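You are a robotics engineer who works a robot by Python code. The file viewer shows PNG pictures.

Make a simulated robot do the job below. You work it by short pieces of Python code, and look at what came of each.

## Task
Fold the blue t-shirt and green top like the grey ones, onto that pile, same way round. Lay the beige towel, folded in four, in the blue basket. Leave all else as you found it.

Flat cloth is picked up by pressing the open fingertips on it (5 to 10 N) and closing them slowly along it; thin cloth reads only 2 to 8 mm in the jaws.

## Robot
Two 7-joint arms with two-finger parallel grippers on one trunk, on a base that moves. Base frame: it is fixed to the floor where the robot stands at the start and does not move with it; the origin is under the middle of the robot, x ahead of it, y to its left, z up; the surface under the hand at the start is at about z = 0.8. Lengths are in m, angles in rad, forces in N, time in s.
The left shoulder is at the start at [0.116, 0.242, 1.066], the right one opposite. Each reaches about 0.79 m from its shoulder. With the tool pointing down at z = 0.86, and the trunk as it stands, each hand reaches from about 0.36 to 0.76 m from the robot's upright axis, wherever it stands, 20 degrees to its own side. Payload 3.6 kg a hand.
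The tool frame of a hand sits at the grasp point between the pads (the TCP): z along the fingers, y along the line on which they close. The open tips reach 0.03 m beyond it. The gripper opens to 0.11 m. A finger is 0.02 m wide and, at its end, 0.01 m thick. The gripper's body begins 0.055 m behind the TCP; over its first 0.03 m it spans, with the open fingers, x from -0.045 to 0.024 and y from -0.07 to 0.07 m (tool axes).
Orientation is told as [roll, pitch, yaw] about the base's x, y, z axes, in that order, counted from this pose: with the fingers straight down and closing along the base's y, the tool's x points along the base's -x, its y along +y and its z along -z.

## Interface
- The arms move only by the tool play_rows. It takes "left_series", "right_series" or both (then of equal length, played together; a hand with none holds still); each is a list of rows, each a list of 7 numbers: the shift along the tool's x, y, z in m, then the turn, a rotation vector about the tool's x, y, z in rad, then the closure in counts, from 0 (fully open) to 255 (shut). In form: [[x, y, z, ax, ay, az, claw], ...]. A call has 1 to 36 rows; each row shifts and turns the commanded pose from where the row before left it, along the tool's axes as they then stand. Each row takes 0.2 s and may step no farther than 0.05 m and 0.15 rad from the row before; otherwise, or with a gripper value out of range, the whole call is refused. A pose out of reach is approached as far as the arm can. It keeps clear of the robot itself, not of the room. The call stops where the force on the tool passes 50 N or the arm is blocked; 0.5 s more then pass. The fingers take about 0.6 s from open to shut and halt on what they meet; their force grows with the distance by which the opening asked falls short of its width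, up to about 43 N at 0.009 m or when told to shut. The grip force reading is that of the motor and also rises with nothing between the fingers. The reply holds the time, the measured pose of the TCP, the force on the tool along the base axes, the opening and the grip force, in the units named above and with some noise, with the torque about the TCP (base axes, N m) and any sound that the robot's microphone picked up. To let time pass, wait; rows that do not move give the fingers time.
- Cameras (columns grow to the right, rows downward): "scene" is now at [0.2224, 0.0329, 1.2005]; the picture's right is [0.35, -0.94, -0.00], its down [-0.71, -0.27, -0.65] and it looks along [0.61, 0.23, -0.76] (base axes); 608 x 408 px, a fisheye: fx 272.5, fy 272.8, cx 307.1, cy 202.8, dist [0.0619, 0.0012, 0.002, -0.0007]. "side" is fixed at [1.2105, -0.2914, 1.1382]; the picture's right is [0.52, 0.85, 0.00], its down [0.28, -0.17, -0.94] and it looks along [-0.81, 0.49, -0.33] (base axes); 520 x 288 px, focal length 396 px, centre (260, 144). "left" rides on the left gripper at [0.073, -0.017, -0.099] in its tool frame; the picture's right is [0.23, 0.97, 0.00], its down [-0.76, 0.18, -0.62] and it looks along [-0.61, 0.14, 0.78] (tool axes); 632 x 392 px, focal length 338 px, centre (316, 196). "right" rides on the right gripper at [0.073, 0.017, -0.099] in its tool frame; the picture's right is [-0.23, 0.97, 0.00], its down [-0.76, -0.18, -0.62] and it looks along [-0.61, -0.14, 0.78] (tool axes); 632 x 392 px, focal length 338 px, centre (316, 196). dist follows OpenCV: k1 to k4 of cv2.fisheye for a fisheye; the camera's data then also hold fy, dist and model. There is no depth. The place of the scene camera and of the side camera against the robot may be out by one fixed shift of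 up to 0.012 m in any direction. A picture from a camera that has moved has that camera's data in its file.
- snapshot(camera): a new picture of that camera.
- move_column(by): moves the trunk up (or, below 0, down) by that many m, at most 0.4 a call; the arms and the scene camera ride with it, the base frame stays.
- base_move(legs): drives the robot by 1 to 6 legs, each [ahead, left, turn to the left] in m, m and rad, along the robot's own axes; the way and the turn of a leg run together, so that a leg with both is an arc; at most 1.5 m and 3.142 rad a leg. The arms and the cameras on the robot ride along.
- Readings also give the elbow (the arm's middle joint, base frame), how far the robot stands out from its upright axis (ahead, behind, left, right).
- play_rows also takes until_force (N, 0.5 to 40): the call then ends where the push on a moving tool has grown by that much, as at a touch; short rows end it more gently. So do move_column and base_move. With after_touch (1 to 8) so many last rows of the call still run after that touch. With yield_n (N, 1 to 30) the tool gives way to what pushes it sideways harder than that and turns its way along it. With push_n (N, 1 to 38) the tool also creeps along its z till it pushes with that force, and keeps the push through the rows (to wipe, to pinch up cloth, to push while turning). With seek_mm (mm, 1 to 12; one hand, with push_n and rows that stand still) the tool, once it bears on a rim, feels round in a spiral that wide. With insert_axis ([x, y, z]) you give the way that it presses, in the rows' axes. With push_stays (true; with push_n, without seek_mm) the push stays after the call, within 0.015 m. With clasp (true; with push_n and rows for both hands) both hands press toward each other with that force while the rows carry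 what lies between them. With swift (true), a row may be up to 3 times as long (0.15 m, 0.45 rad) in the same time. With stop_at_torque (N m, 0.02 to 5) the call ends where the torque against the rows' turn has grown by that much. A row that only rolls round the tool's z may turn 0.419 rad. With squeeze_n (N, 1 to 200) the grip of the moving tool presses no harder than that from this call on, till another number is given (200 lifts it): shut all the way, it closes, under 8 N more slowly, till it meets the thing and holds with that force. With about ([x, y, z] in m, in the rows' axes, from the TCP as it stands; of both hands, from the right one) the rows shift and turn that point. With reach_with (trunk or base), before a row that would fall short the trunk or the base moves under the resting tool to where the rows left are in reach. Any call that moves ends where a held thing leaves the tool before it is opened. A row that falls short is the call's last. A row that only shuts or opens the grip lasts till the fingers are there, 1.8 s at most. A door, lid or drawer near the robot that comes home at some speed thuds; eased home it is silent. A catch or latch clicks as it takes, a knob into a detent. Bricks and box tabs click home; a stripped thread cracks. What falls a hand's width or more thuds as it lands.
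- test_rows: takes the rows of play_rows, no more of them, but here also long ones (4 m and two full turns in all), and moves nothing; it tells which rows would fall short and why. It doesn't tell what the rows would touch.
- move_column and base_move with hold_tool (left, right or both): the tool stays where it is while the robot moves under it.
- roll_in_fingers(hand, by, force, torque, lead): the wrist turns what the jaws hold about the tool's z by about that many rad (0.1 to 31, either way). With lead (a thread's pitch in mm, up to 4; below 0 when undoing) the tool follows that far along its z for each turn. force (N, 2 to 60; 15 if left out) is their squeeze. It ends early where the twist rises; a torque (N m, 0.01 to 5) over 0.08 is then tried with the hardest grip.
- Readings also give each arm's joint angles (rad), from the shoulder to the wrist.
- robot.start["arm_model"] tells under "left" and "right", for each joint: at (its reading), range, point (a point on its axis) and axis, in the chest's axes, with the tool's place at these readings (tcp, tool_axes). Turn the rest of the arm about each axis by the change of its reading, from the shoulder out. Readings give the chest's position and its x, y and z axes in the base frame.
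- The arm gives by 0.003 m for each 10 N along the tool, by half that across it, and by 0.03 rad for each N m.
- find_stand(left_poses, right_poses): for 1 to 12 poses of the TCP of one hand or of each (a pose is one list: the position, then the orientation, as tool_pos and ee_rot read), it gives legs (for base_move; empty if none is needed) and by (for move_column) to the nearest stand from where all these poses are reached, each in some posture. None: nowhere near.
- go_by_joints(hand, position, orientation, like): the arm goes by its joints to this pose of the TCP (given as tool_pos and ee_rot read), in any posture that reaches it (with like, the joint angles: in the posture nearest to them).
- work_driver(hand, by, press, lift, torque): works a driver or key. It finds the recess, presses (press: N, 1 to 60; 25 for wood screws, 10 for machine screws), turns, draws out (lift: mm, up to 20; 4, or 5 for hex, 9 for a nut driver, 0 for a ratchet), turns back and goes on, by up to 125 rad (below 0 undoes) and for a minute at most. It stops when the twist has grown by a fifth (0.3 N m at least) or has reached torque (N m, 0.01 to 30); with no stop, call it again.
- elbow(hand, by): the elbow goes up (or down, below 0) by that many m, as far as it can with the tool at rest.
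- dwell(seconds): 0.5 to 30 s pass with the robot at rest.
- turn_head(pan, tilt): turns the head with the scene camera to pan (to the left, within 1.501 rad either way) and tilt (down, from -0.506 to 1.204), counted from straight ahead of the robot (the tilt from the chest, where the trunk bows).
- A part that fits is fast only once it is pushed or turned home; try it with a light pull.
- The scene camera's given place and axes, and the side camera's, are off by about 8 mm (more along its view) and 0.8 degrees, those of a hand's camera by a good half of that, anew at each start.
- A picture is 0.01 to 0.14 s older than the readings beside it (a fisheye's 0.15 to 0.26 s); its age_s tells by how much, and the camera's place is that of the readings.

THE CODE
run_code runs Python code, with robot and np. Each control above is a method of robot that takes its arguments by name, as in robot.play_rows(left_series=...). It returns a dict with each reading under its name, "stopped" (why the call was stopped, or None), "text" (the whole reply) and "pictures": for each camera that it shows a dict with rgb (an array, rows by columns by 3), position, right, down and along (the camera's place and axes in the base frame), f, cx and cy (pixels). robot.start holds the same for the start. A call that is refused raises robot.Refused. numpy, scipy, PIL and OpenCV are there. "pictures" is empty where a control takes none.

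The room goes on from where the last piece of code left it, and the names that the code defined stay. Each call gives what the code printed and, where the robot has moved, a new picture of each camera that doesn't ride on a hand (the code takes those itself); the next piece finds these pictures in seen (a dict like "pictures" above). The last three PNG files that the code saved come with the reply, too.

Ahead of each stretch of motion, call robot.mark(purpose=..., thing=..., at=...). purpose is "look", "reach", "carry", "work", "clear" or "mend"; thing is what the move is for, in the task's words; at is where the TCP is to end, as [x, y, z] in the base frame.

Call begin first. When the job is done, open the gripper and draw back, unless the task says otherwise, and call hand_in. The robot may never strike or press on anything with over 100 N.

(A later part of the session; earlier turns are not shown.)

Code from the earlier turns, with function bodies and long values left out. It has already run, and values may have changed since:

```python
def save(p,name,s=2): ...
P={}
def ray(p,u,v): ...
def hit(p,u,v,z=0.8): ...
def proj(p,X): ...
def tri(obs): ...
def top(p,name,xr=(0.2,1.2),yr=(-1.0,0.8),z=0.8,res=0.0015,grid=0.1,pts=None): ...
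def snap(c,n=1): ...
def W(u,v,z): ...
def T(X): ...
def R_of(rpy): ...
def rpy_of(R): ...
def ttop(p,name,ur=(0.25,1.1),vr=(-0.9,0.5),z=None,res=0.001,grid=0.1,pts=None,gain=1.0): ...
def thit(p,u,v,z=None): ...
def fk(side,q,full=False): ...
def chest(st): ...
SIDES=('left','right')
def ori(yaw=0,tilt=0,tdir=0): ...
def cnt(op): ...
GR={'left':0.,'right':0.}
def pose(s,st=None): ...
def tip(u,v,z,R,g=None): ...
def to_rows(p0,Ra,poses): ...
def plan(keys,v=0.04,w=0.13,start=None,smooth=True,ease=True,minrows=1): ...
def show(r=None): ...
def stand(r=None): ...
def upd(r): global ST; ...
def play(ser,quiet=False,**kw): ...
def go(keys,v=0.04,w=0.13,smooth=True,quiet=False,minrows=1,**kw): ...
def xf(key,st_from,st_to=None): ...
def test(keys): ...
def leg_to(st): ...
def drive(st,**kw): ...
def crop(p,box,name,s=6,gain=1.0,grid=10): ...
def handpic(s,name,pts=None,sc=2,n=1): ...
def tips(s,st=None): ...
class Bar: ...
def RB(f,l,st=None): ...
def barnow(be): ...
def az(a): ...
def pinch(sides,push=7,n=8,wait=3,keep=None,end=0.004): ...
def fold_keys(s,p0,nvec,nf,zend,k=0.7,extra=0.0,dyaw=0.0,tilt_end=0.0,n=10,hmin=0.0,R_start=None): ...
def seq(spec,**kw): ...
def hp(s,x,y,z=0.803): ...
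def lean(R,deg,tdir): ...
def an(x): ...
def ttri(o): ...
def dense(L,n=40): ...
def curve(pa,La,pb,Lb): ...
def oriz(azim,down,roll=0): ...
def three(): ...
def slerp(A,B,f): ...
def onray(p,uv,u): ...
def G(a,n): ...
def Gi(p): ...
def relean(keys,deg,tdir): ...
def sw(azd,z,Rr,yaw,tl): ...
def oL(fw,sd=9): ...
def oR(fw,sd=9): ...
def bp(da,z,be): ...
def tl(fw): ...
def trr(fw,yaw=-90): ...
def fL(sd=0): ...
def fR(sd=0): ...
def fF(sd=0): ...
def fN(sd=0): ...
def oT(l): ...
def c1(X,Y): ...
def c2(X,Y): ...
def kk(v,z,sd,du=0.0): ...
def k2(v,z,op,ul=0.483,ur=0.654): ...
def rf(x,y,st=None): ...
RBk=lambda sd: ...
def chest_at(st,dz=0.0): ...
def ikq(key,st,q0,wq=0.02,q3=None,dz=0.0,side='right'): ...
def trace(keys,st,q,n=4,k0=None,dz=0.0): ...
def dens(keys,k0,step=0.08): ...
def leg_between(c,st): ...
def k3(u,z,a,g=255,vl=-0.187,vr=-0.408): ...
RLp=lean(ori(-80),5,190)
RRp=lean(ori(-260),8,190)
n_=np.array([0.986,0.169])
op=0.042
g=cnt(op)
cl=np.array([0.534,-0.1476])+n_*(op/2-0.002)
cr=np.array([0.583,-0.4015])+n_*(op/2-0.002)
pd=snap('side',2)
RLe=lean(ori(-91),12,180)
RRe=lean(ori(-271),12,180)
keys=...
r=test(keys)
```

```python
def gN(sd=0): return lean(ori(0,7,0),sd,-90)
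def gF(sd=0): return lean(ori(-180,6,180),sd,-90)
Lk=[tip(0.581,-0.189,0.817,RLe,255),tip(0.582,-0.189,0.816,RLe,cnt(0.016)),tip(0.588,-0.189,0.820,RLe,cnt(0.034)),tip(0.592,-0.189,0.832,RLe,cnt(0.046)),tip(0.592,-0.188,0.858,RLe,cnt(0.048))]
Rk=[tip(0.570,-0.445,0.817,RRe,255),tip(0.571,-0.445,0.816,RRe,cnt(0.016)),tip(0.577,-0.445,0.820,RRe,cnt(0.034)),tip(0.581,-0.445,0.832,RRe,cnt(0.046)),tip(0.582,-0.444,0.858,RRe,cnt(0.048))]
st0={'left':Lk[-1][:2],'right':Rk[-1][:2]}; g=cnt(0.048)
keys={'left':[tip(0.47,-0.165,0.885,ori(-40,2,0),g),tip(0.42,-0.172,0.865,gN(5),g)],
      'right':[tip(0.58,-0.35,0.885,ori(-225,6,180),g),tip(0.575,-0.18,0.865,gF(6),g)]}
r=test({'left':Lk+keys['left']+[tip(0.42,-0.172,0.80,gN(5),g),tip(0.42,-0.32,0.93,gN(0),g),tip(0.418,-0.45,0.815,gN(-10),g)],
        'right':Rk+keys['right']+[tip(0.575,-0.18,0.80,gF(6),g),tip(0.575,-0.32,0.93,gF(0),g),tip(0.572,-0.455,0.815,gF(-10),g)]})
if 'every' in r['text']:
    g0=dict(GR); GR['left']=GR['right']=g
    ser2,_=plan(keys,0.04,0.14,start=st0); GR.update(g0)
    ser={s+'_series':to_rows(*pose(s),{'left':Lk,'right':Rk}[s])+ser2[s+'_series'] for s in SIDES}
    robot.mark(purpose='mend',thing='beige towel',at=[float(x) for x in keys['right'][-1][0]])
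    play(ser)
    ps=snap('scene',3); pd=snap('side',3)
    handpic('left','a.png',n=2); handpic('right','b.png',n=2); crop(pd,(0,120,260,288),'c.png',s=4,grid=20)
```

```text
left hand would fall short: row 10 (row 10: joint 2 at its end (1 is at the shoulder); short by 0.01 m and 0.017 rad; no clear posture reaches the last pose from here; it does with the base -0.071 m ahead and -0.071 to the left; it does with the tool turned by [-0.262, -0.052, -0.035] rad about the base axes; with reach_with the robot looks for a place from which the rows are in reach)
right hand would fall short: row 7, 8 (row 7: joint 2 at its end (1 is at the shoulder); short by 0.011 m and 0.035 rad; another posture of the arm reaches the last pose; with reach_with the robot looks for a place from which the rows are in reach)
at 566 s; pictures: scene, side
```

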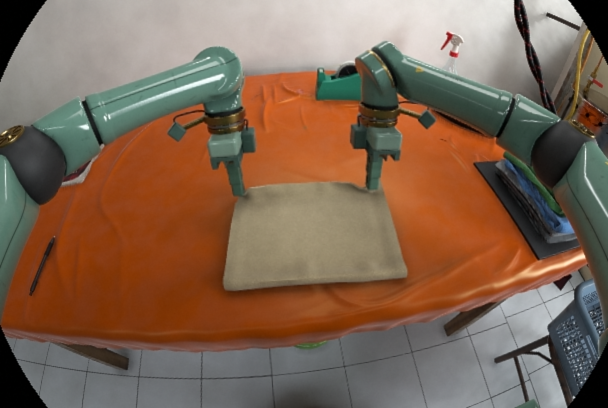

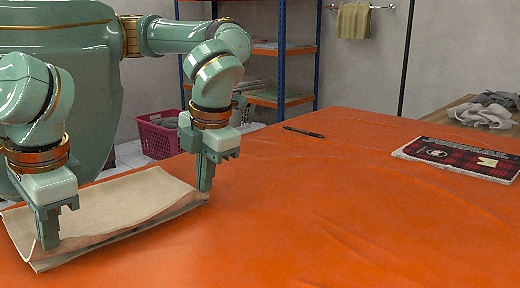

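```python
def gN(sd=0): return lean(ori(0,10,0),sd,-90)
def gF(sd=0): return lean(ori(-180,2.5,180),sd,-90)
g=cnt(0.045)
Lk=[k[:2]+(min(max(k[2],g),255),) for k in Lk]; Rk=[k[:2]+(min(max(k[2],g),255),) for k in Rk]
keys={'left':[tip(0.47,-0.165,0.885,ori(-40,4,0),g),tip(0.422,-0.173,0.86,gN(5),g)],
      'right':[tip(0.58,-0.35,0.885,ori(-225,4,180),g),tip(0.573,-0.186,0.86,gF(5),g)]}
r=test({'left':Lk+keys['left']+[tip(0.422,-0.173,0.80,gN(5),g),tip(0.422,-0.32,0.93,gN(0),g),tip(0.42,-0.452,0.815,gN(0),g)],
        'right':Rk+keys['right']+[tip(0.573,-0.186,0.80,gF(5),g),tip(0.573,-0.32,0.93,gF(0),g),tip(0.571,-0.46,0.815,gF(-5),g)]})
if 'every' in r['text']:
    g0=dict(GR); GR['left']=GR['right']=g
    ser2,_=plan(keys,0.04,0.14,start=st0); GR.update(g0)
    ser={s+'_series':to_rows(*pose(s),{'left':Lk,'right':Rk}[s])+ser2[s+'_series'] for s in SIDES}
    robot.mark(purpose='mend',thing='beige towel',at=[float(x) for x in keys['right'][-1][0]])
    play(ser)
    ps=snap('scene',3); pd=snap('side',3)
    handpic('left','a.png',n=2); handpic('right','b.png',n=2); crop(pd,(0,120,260,288),'c.png',s=4,grid=20)
```

```text
every row is in reach
t 572.2 stopped: None base [-0.004 -0.275 -0.478]
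  left tcp [ 0.4169 -0.1699  0.8899] tipz 0.8605 zdir [ 0.18 -0.09 -0.98] yaw -0 F [ 0.1 -0.2  0. ] open 0.0452 grip 0.0 q [ 2.31  0.61 -2.    2.33  1.93 -1.33  2.07]
  right tcp [ 0.5744 -0.1833  0.8908] tipz 0.8609 zdir [-0.05 -0.08 -1.  ] yaw 180 F [ 0.1 -0.4  0.6] open 0.0452 grip 0.0 q [ 1.92 -0.34 -1.68  0.65 -2.1   2.02  0.31]
  > left joints allow a turn about the tool's z of: [5.76, -1.047]
  > right joints allow a turn about the tool's z of: [2.793, -3.316]
at 572 s; pictures: scene, side, a.png, b.png, c.png
```

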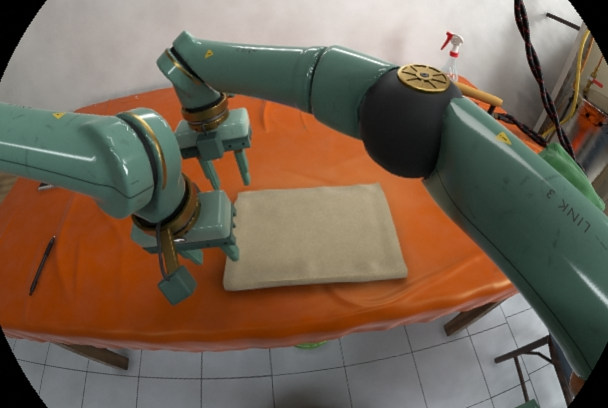

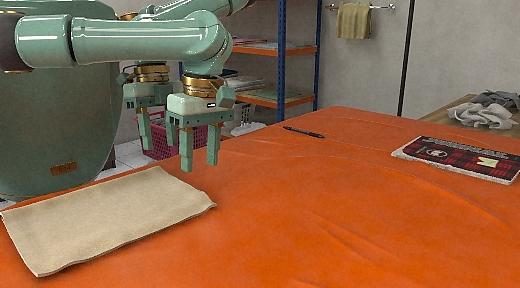

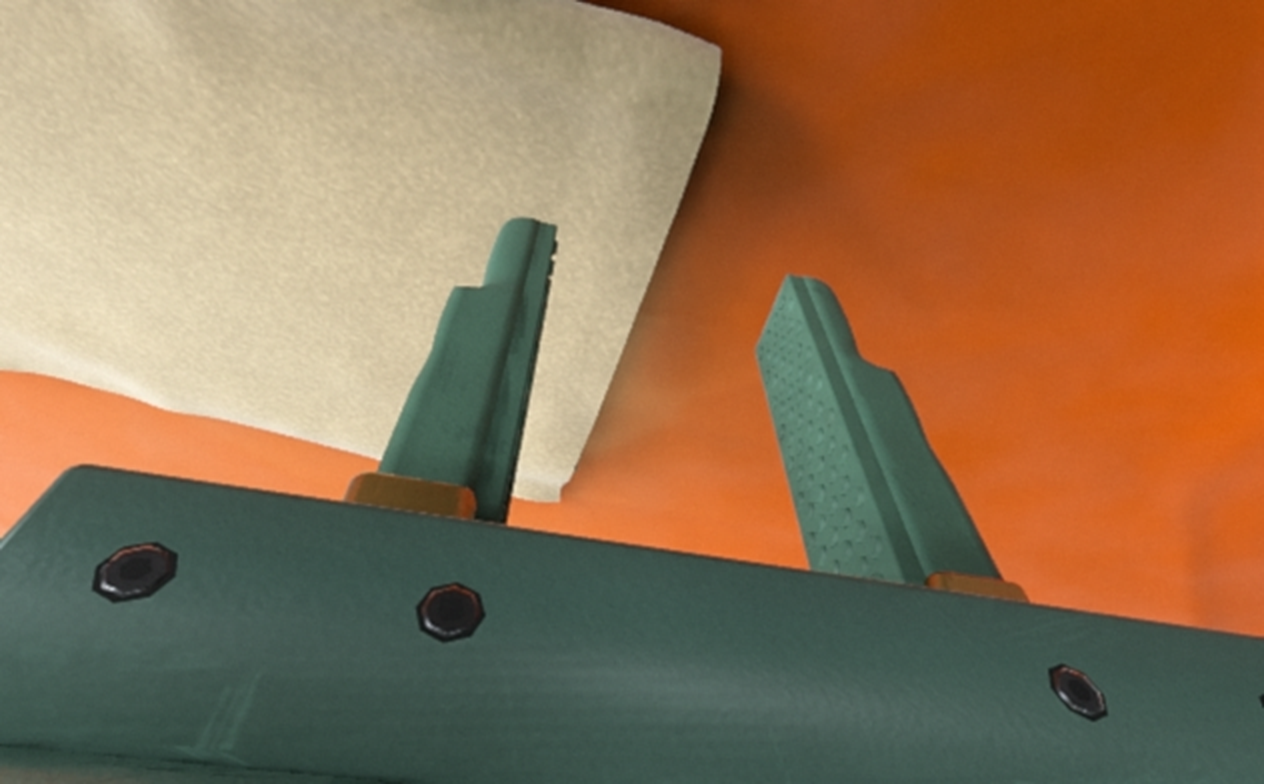

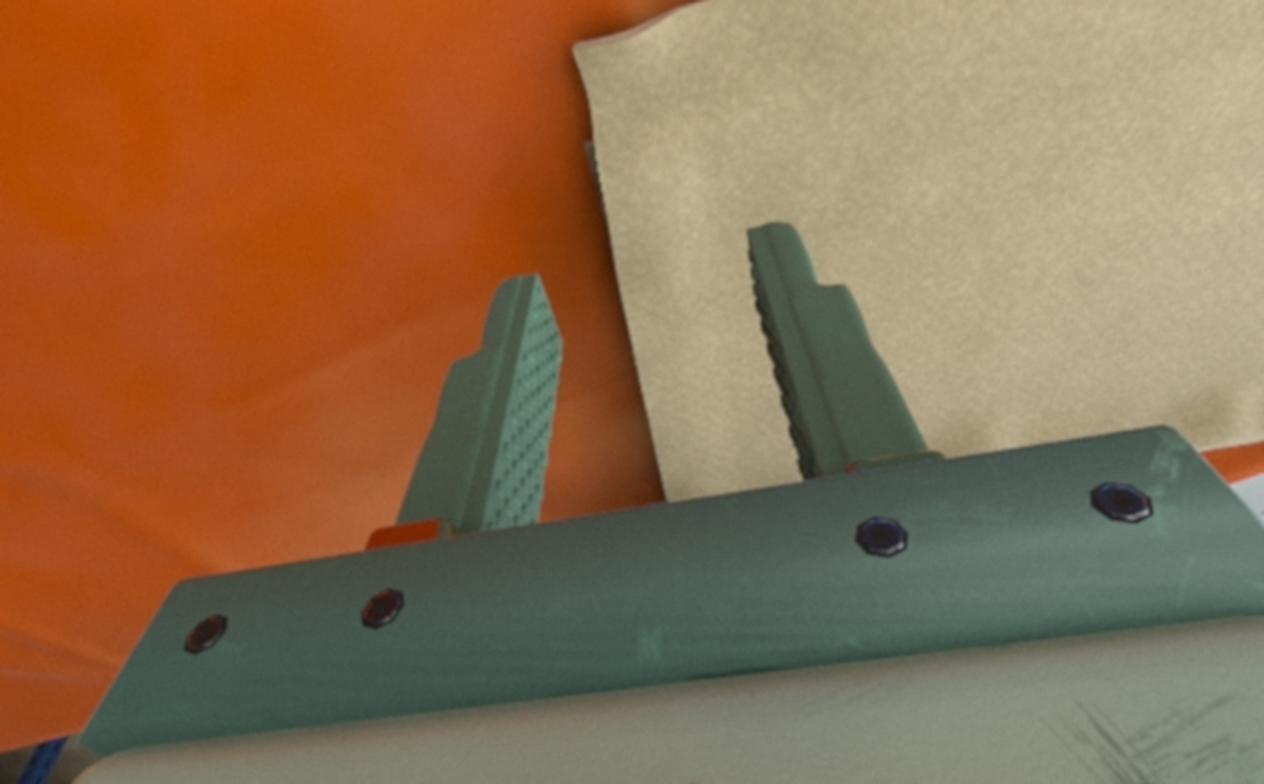

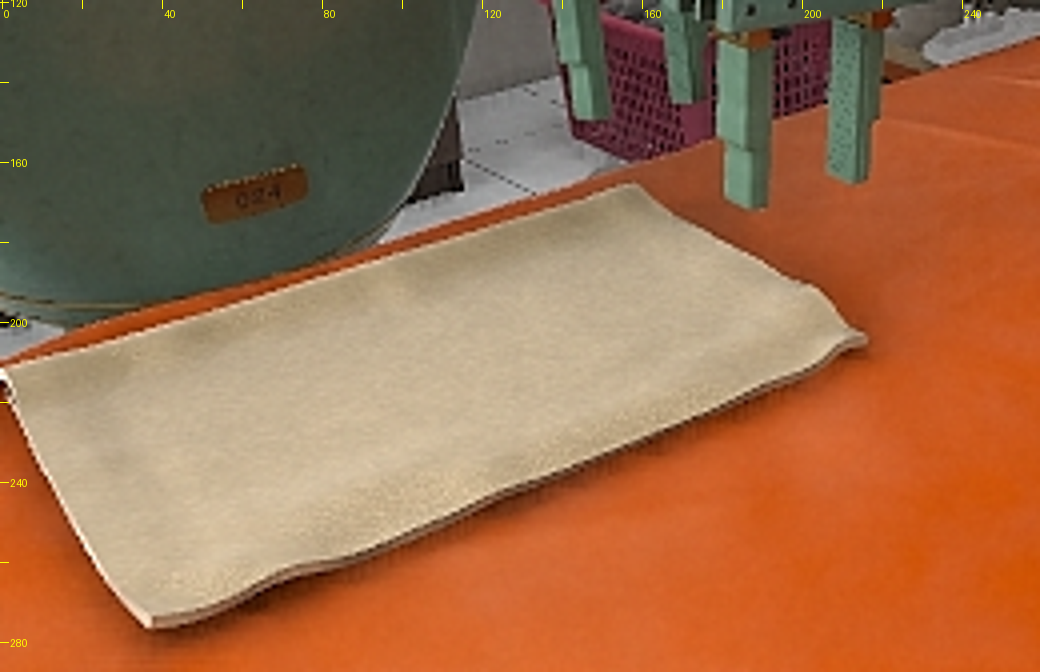

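```python
pl,pr=P['left'],P['right']
print('L near corner',ttri([(pl,721/2,48/2),(pd,630/4-.5,120+184/4-.5)]),[hp('left',721,48,z) for z in (0.81,0.82)])
print('L edge',[hp('left',*a,0.812) for a in [(710,115),(660,255),(600,410)]],hp('left',561,502,0.808))
print('R far corner',hp('right',574,46,0.808),ttri([(pr,574/2,46/2),(pd,866/4-.5,120+340/4-.5)]),'bottom corner',hp('right',586,142,0.803))
print('R edge',[hp('right',*a,0.81) for a in [(596,170),(625,320),(665,498)]])
print('far right corner',ttri([(ps,380.5,183.5),(pd,150/4-.5,120+624/4-.5)]))
ttop(ps,'c.png',ur=(0.3,0.7),vr=(-0.58,-0.04),res=0.0005,z=0.81,grid=0.05)
```

```text
L near corner (array([ 0.3864, -0.1659,  0.8121]), array([0.0013, 0.0013])) [array([ 0.3865, -0.167 ,  0.81  ]), array([ 0.3829, -0.1678,  0.82  ])]
L edge [array([ 0.4013, -0.1648,  0.812 ]), array([ 0.4451, -0.1661,  0.812 ]), array([ 0.5193, -0.1698,  0.812 ])] [ 0.5934 -0.1745  0.808 ]
R far corner [ 0.6121 -0.1852  0.808 ] (array([ 0.6121, -0.1854,  0.8089]), array([0.0001, 0.0001])) bottom corner [ 0.5873 -0.1814  0.803 ]
R edge [array([ 0.5819, -0.1824,  0.81  ]), array([ 0.5327, -0.1786,  0.81  ]), array([ 0.4453, -0.1739,  0.81  ])]
far right corner (array([ 0.6012, -0.4768,  0.8125]), array([0.0035, 0.0035]))
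at 572 s; pictures: c.png
```

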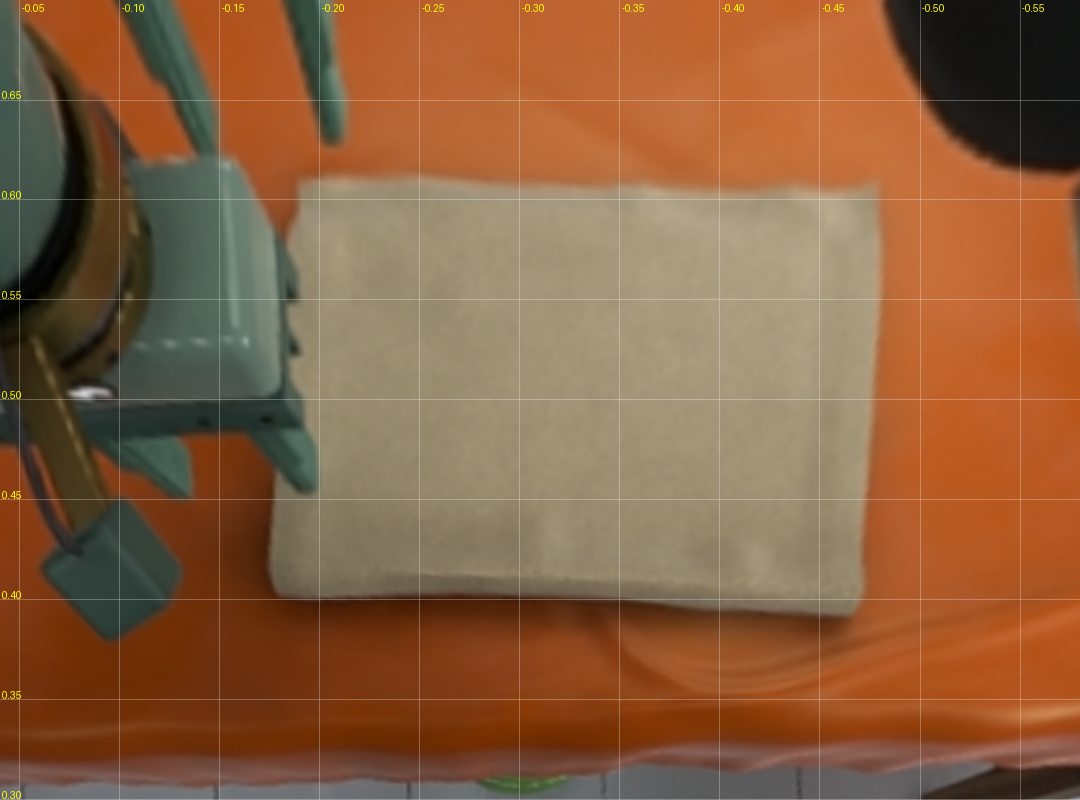

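```python
RNp=lean(ori(-3,10,0),5,-93); RFp=lean(ori(-183,2.5,180),6,-93)
keys={'left':[tip(0.416,-0.1735,0.83,RNp,g),tip(0.416,-0.1735,0.807,RNp,g)],'right':[tip(0.573,-0.190,0.83,RFp,g),tip(0.573,-0.190,0.806,RFp,g)]}
r=test(keys)
if 'every' in r['text']:
    robot.mark(purpose='mend',thing='beige towel',at=[float(x) for x in keys['right'][-1][0]])
    go(keys,v=0.02,quiet=True)
    pinch(['left','right'],push=8,n=7,wait=3,keep={'left':-1,'right':+1},end=0.006)
    print(tips('left'),tips('right'))
    handpic('left','a.png',n=1); handpic('right','b.png',n=1)
    pd=snap('side',2); crop(pd,(100,120,260,240),'c.png',s=6,grid=20)
```

```text
every row is in reach
t 576.0 stopped: None base [-0.004 -0.275 -0.478]
  left tcp [ 0.4105 -0.1902  0.8323] tipz 0.8028 zdir [ 0.17 -0.08 -0.98] yaw -3 F [0.6 2.8 7.4] open 0.0075 grip 5.7 q [ 2.16  0.5  -2.06  2.3   1.72 -1.29  2.15]
  right tcp [ 0.5718 -0.2056  0.8295] tipz 0.7997 zdir [-0.05 -0.1  -0.99] yaw 177 F [-0.1  2.3  6. ] open 0.0087 grip 42.8 q [ 1.81 -0.24 -1.7   0.8  -2.14  1.91  0.47]
  > left joints allow a turn about the tool's z of: [5.236, -0.873]
  > right joints allow a turn about the tool's z of: [2.793, -3.491]
[ 0.4156 -0.1927  0.8028] [ 0.5705 -0.2087  0.7997]
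at 576 s; pictures: scene, side, a.png, b.png, c.png
```

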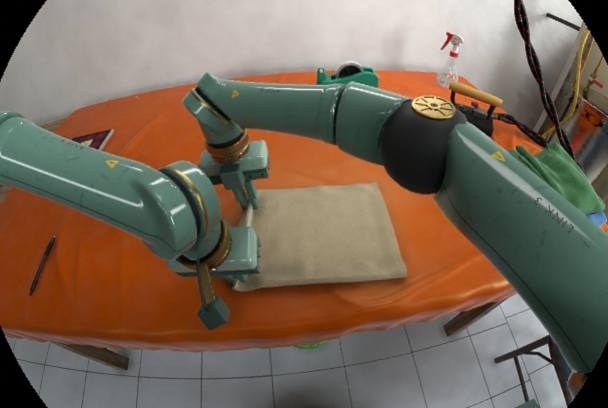

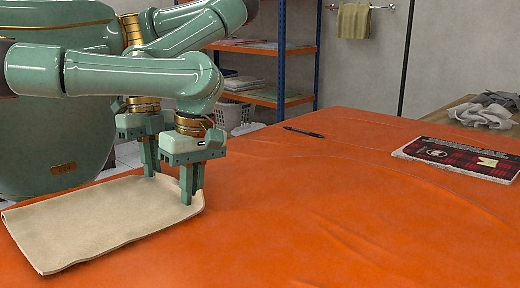

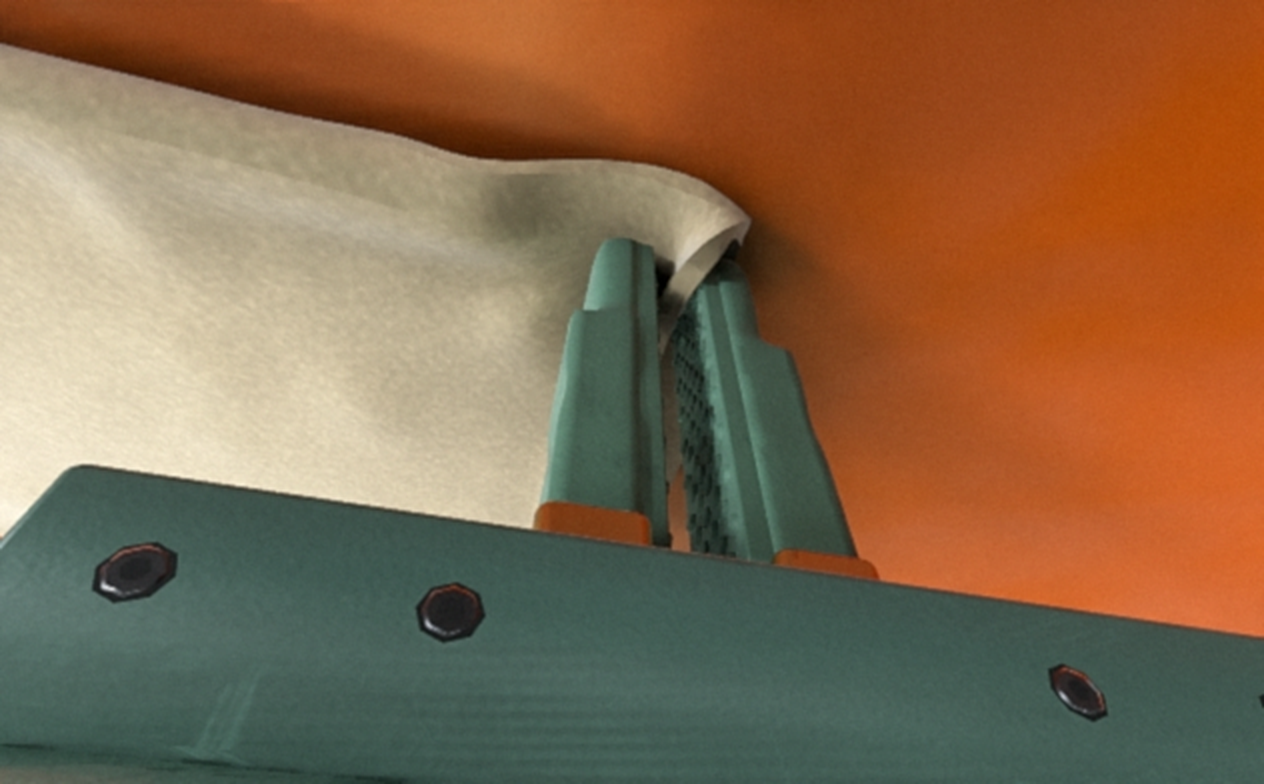

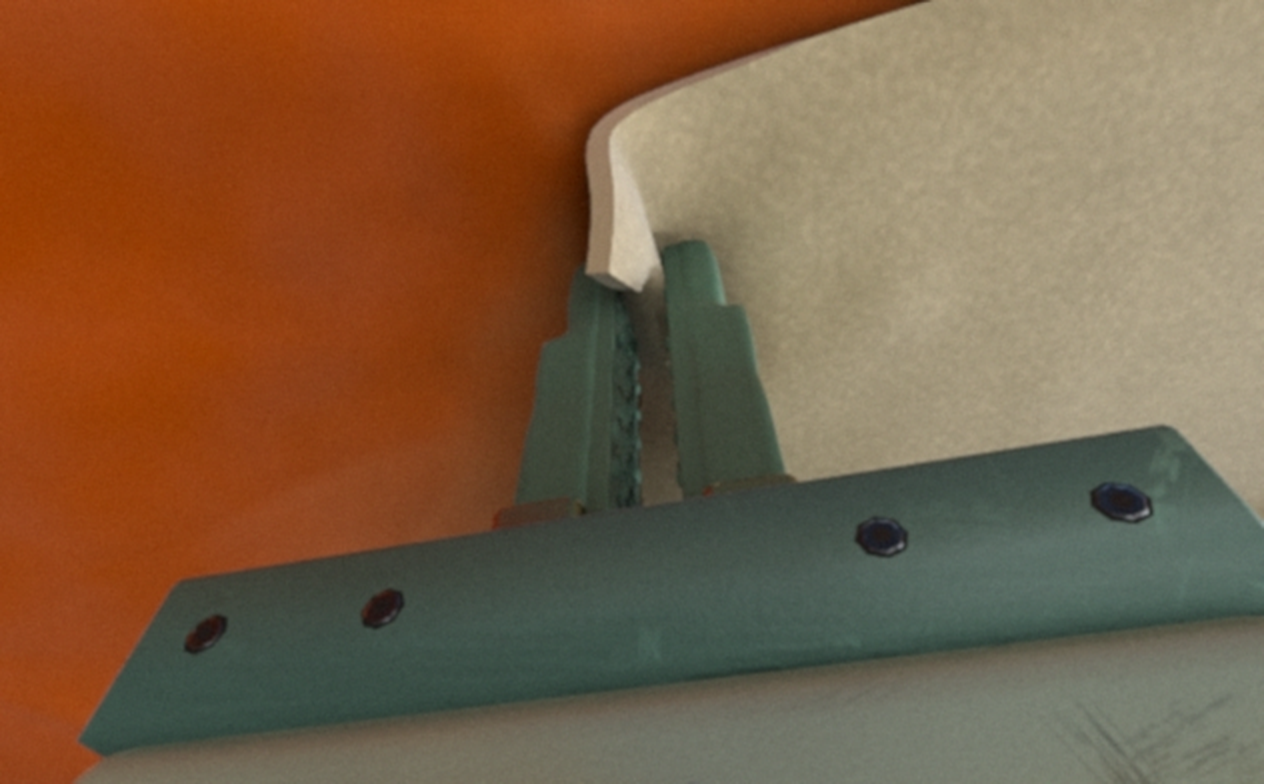

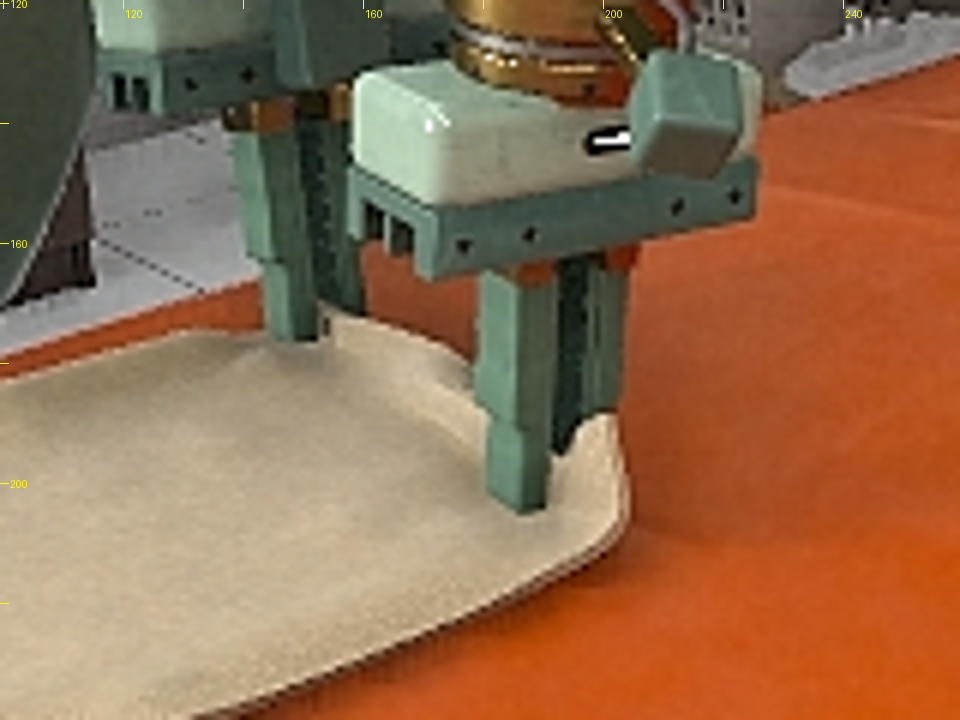

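```python
tl0=np.array([0.4156,-0.1927]); tr0=np.array([0.5705,-0.2087]); fd=np.array([-0.031,-0.9995])
def fk2(s,h,sd,g=255):
    a=tl0+fd*(s-0.028); b=tr0+fd*(s-0.028)
    return tip(*a,0.809+h,lean(ori(-3,10,0),sd,-93),g),tip(*b,0.809+h,lean(ori(-183,2.5,180),sd,-93),g)
K=[fk2(0.034,0.025,5),fk2(0.052,0.06,4)]
keys={'left':[k[0] for k in K],'right':[k[1] for k in K]}
robot.mark(purpose='work',thing='beige towel',at=[float(x) for x in fk2(0.269,0.007,-3)[1][0]])
go(keys,v=0.018)
handpic('left','a.png',n=1); handpic('right','b.png',n=1)
pd=snap('side',2); crop(pd,(80,110,260,250),'c.png',s=6,grid=20)
```

```text
t 577.7 stopped: None base [-0.004 -0.275 -0.478]
  left tcp [ 0.4099 -0.2155  0.896 ] tipz 0.8665 zdir [ 0.17 -0.07 -0.98] yaw -3 F [ 0.4  0.  -0.1] open 0.0029 grip 39.8 q [ 2.32  0.43 -1.96  2.26  1.99 -1.34  2.12]
  right tcp [ 0.5714 -0.2321  0.8967] tipz 0.8668 zdir [-0.05 -0.07 -1.  ] yaw 177 F [-0.  -0.1  0.1] open 0.0081 grip 41.3 q [ 1.94 -0.1  -1.66  0.99 -2.09  1.99  0.48]
  > left joints allow a turn about the tool's z of: [5.76, -1.745]
  > right joints allow a turn about the tool's z of: [2.793, -3.491]
at 578 s; pictures: scene, side, a.png, b.png, c.png
```

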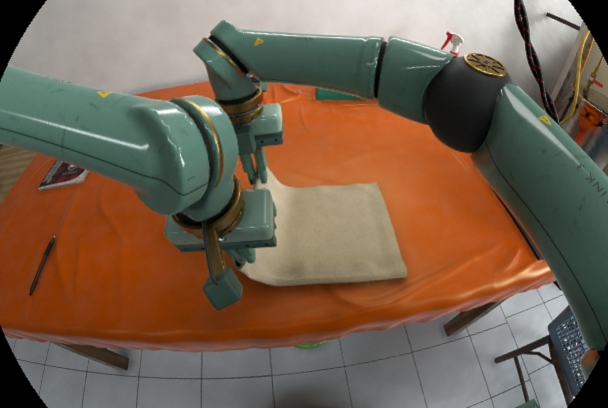

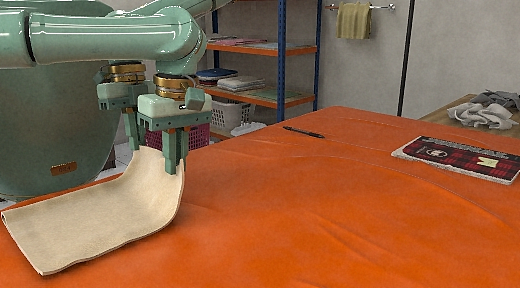

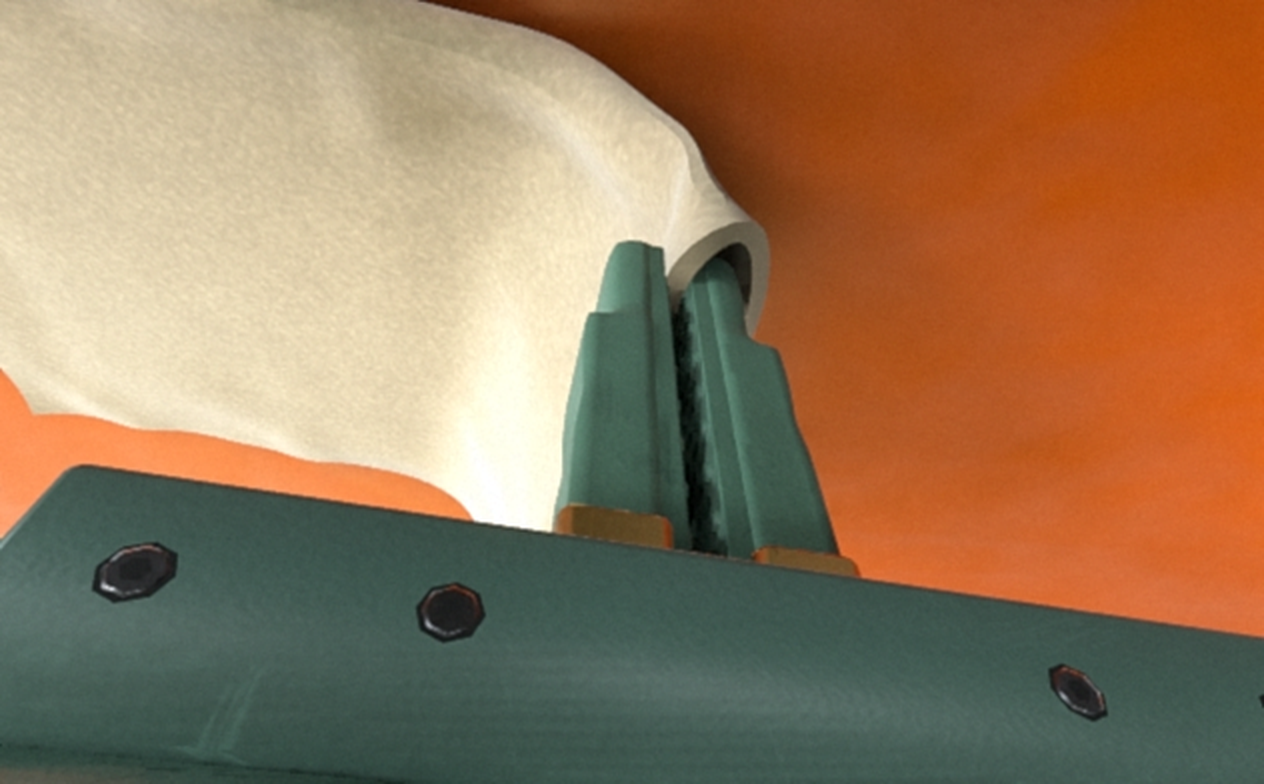

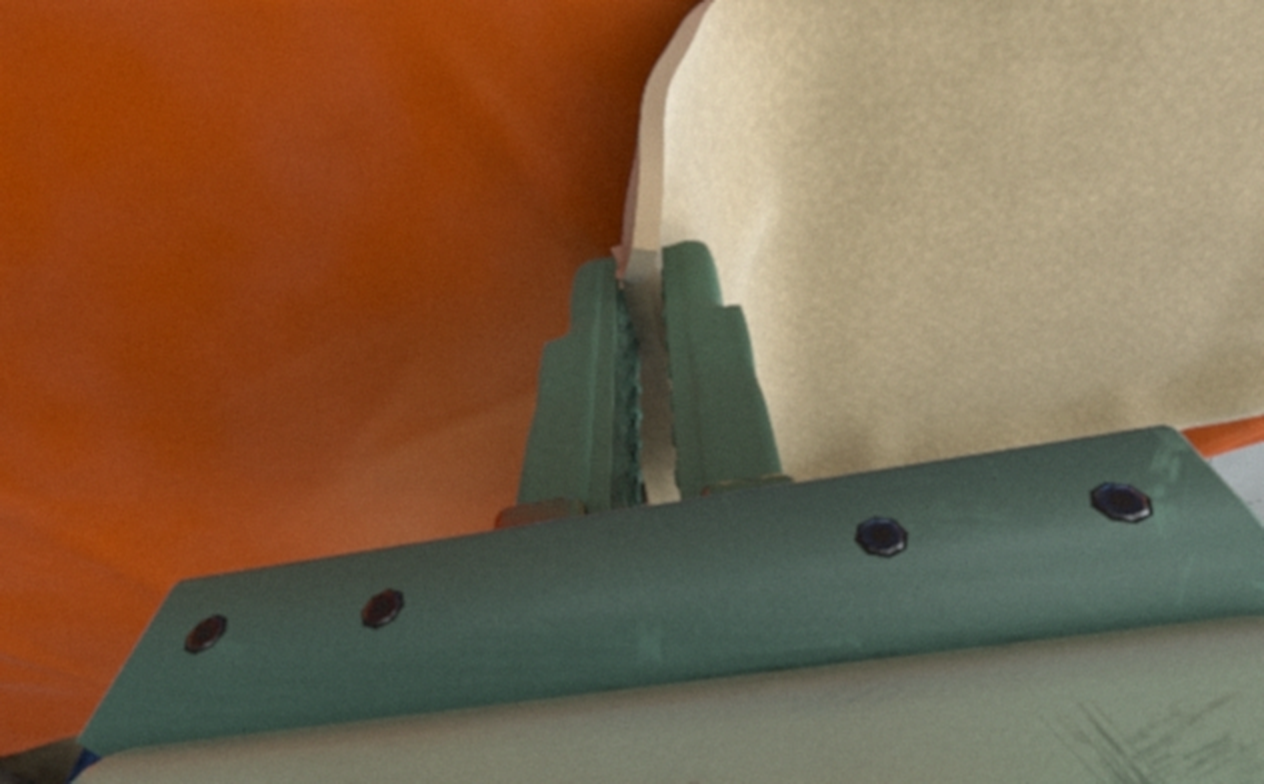

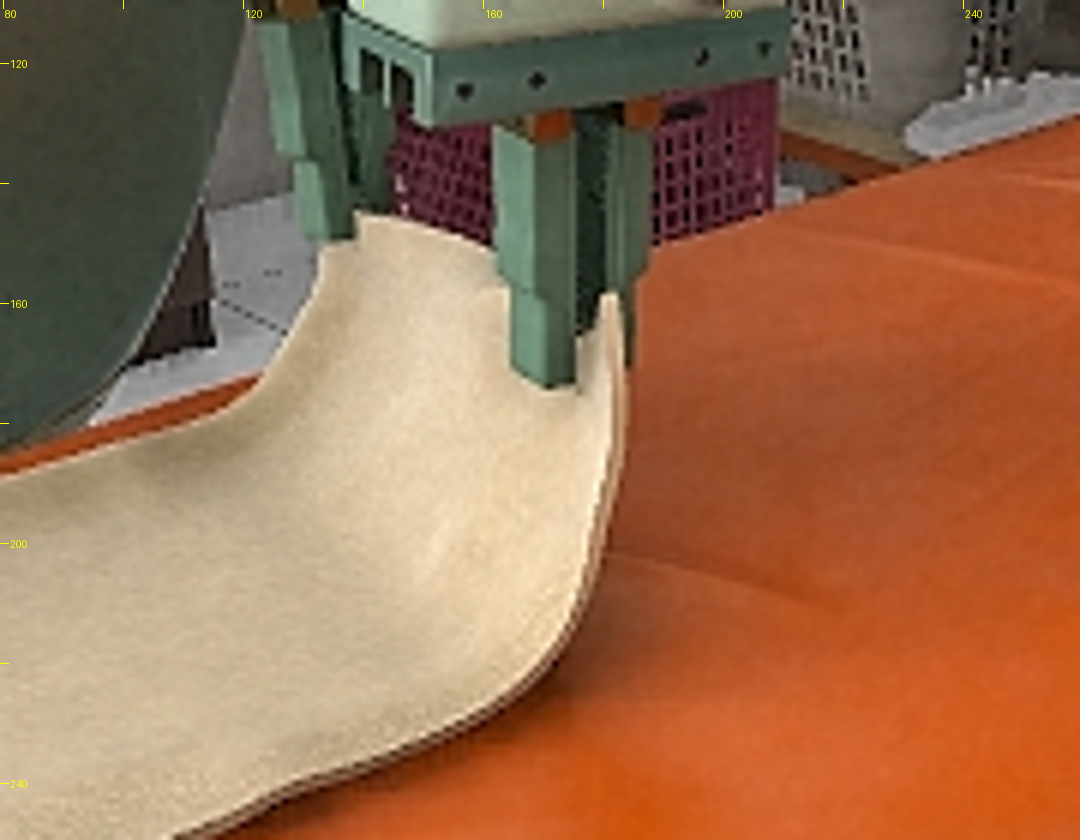

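```python
def fk3(s,h,sd,gl=255,gr=255,dl=0.0):
    return fk2(s+dl,h,sd,gl)[0],fk2(s,h,sd,gr)[1]
K=[fk3(0.10,0.103,2,dl=0.002),fk3(0.15,0.112,0,dl=0.004),fk3(0.195,0.088,-1,dl=0.007),fk3(0.230,0.046,-2,dl=0.009),fk3(0.251,0.019,-2,dl=0.009),fk3(0.263,0.009,-2,dl=0.009)]
keys={'left':[k[0] for k in K],'right':[k[1] for k in K]}
r=test(keys)
if 'every' in r['text']:
    go(keys,v=0.02)
    handpic('left','a.png',n=1); handpic('right','b.png',n=1)
    pd=snap('side',2); crop(pd,(0,140,200,288),'c.png',s=5,grid=20)
```

```text
every row is in reach
t 581.2 stopped: None base [-0.004 -0.275 -0.478]
  left tcp [ 0.403  -0.4381  0.8474] tipz 0.8179 zdir [ 0.17  0.03 -0.98] yaw -3 F [0.8 0.5 0.7] open 0.0029 grip 40.1 q [ 2.15 -0.37 -1.92  1.49  2.17 -1.46  2.16]
  right tcp [ 0.5651 -0.4445  0.8477] tipz 0.8178 zdir [-0.05  0.03 -1.  ] yaw 177 F [-0.8  1.1  1.5] open 0.0081 grip 41.7 q [ 1.82  0.59 -1.61  1.57 -2.11  1.83  0.44]
  > left joints allow a turn about the tool's z of: [5.76, -0.873]
  > right joints allow a turn about the tool's z of: [2.967, -3.491]
at 581 s; pictures: scene, side, a.png, b.png, c.png
```

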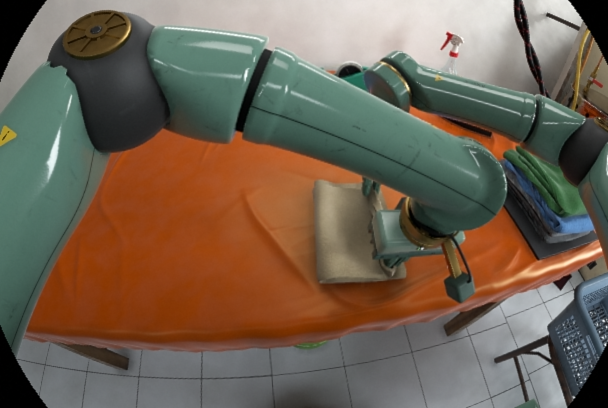

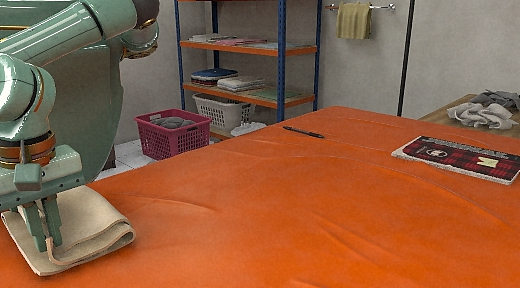

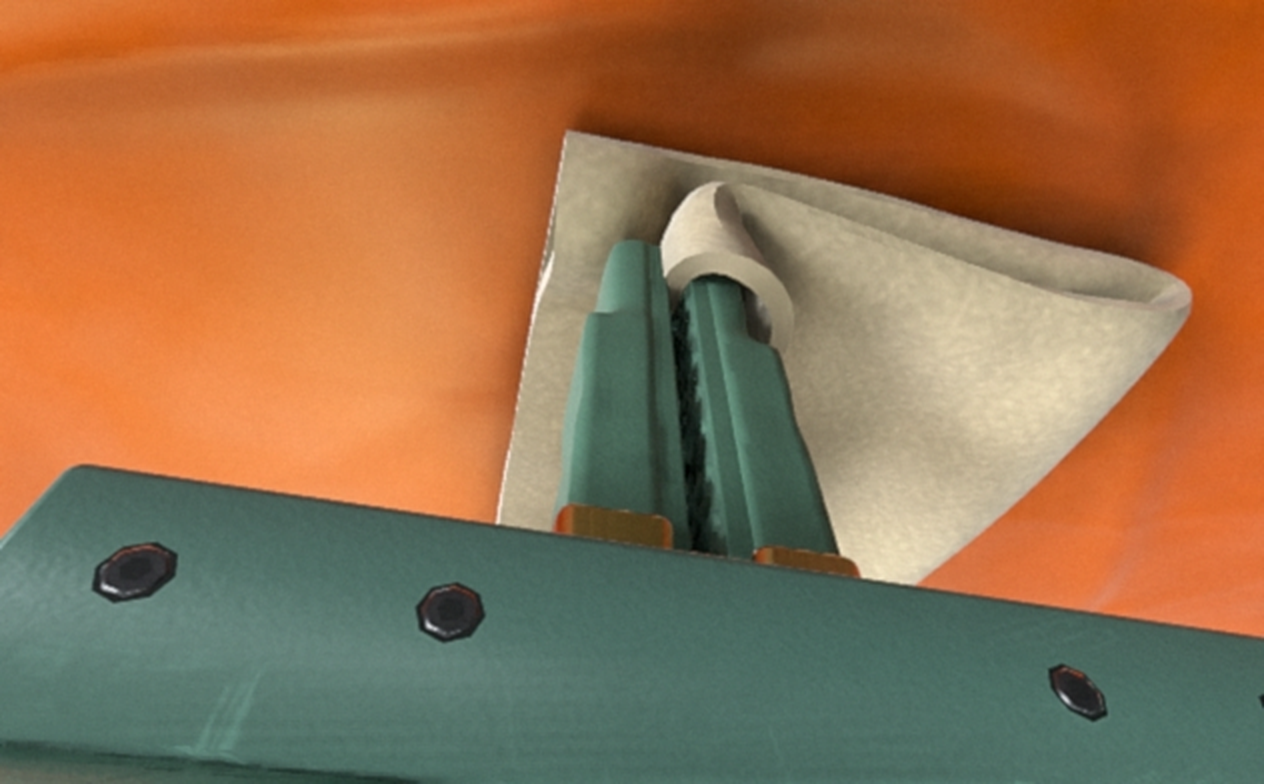

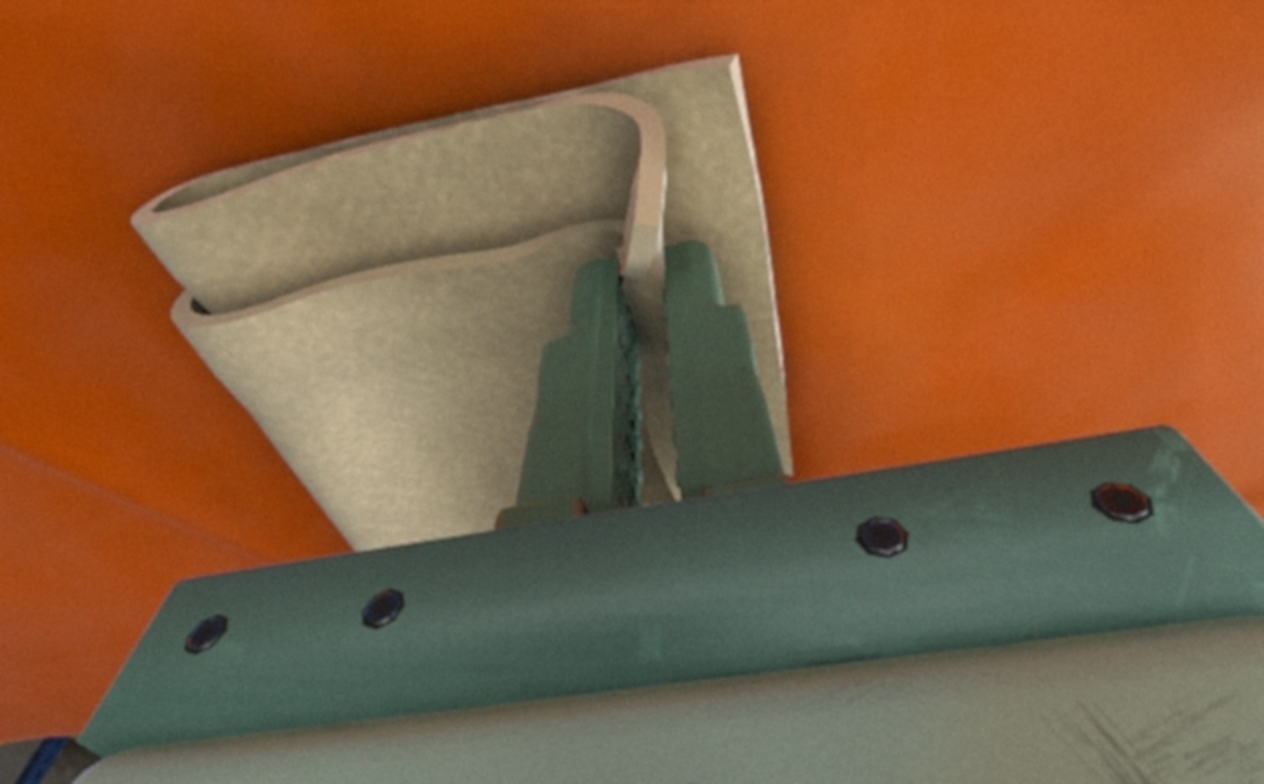

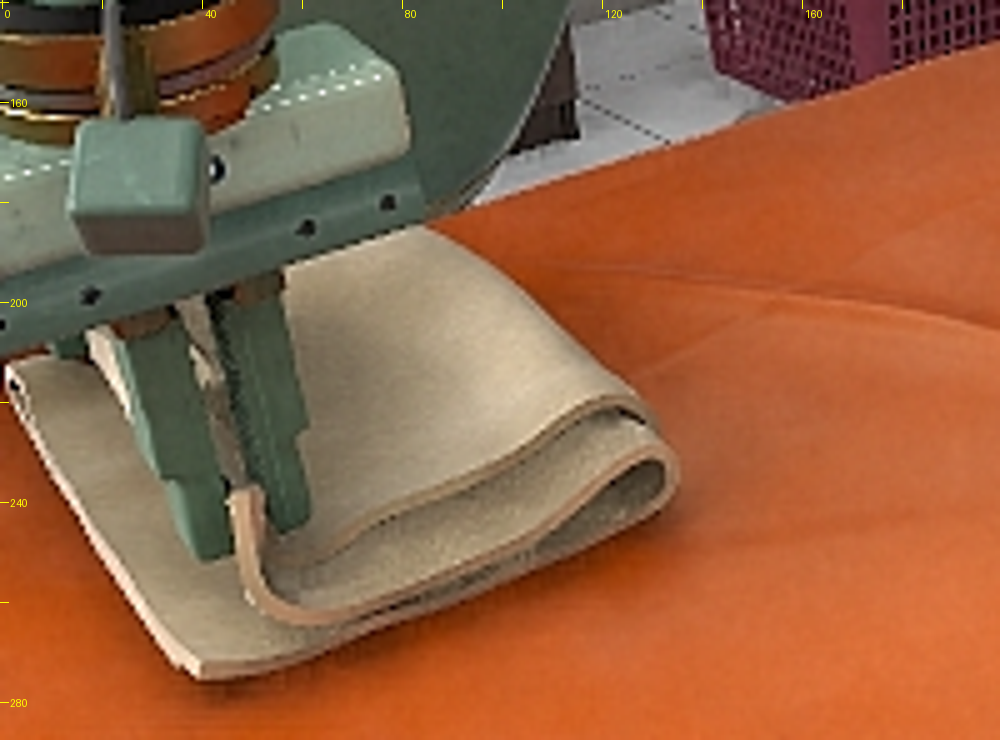

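```python
pl,pr=P['left'],P['right']
print('lower near corner',hp('left',567,130,0.81),'lower loop mid',hp('left',900,200,0.81),'upper loop mid',hp('left',900,245,0.822),'crease',hp('left',1190,295,0.82))
print('far: lower corner',ttri([(pr,737/2,55/2),(pd,200/5-.5,140+672/5-.5)]),'hem top',ttri([(pr,650/2,225/2),(pd,248/5-.5,140+492/5-.5)]),'hem bend',ttri([(pr,645/2,105/2),(pd,275/5-.5,140+610/5-.5)]))
print('inner crease',ttri([(pr,133/2,218/2),(pd,678/5-.5,140+470/5-.5)]),'outer crease',ttri([(pr,172/2,315/2),(pd,645/5-.5,140+410/5-.5)]))
print('outer edge',ttri([(pr,450/2,258/2),(pd,450/5-.5,140+485/5-.5)]))
print(tips('left'),tips('right'))
```

```text
lower near corner [ 0.377  -0.4555  0.81  ] lower loop mid [ 0.3803 -0.3866  0.81  ] upper loop mid [ 0.3831 -0.3886  0.822 ] crease [ 0.3859 -0.3196  0.82  ]
far: lower corner (array([ 0.6054, -0.4726,  0.8152]), array([0.0015, 0.0015])) hem top (array([ 0.5991, -0.4537,  0.8561]), array([0.003, 0.003])) hem bend (array([ 0.6043, -0.4542,  0.8231]), array([0.003, 0.003]))
inner crease (array([ 0.6059, -0.3396,  0.8122]), array([0.0036, 0.0036])) outer crease (array([ 0.5863, -0.339 ,  0.8232]), array([0.0047, 0.0047]))
outer edge (array([ 0.5848, -0.4031,  0.8241]), array([0.0077, 0.0077]))
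[ 0.4082 -0.4371  0.8179] [ 0.5637 -0.4435  0.8178]
at 581 s; pictures: none, as the robot has not moved
```

```python
def fk4(ds,h,op):
    gg=255 if op is None else cnt(op)
    return fk2(0.272+ds,h,-1,gg)[0],fk2(0.263+ds,h,-2,gg)[1]
rel=[fk4(0.003,0.010,0.012),fk4(0.008,0.012,0.024),fk4(0.011,0.018,0.032),fk4(0.011,0.032,0.036),fk4(0.009,0.056,0.038)]
Lk=[k[0] for k in rel]; Rk=[k[1] for k in rel]
st0={'left':Lk[-1][:2],'right':Rk[-1][:2]}
RS=lean(ori(-92),16,-2); g=cnt(0.062)
keys={'left':[tip(0.40,-0.33,0.92,ori(0,5,0),cnt(0.04)),tip(0.395,-0.15,0.97,ori(0,2,0),cnt(0.045)),tip(0.395,-0.03,0.99,ori(0),cnt(0.05))],
      'right':[tip(0.555,-0.45,0.895,ori(-170,2,180),cnt(0.045)),tip(0.47,-0.43,0.895,ori(-130,6,0),cnt(0.055)),tip(0.385,-0.395,0.87,RS,g)]}
r=test({'left':Lk+keys['left']+[keys['left'][-1]],'right':Rk+keys['right']+[tip(0.385,-0.395,0.805,RS,g)]})
if 'every' in r['text']:
    g0=dict(GR); GR['left']=GR['right']=cnt(0.038)
    ser2,_=plan(keys,0.04,0.14,start=st0); GR.update(g0)
    ser={s+'_series':to_rows(*pose(s),{'left':Lk,'right':Rk}[s])+ser2[s+'_series'] for s in SIDES}
    robot.mark(purpose='reach',thing='beige towel',at=[float(x) for x in keys['right'][-1][0]])
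    play(ser)
    ps=snap('scene',3); pd=snap('side',3)
    save(ps,'a.png'); handpic('right','b.png',n=2); crop(pd,(0,140,200,288),'c.png',s=5,grid=20)
```

```text
every row is in reach
t 585.7 stopped: None base [-0.004 -0.275 -0.478]
  left tcp [ 0.3949 -0.0288  1.0206] tipz 0.9906 zdir [-0.  0. -1.] yaw -0 F [ 0.2 -0.5 -0.1] open 0.0488 grip 0.0 q [ 2.6   1.06 -1.88  2.24  2.73 -2.    1.81]
  right tcp [ 0.3758 -0.3945  0.8984] tipz 0.8696 zdir [ 0.28 -0.01 -0.96] yaw -92 F [ 0.4  0.7 -0.2] open 0.0631 grip 0.1 q [ 2.1   0.6  -1.73  2.5  -2.28  1.8  -0.2 ]
  > left joints allow a turn about the tool's z of: [5.061, -1.396]
  > right joints allow a turn about the tool's z of: [3.665, -3.142]
at 586 s; pictures: scene, side, a.png, b.png, c.png
```

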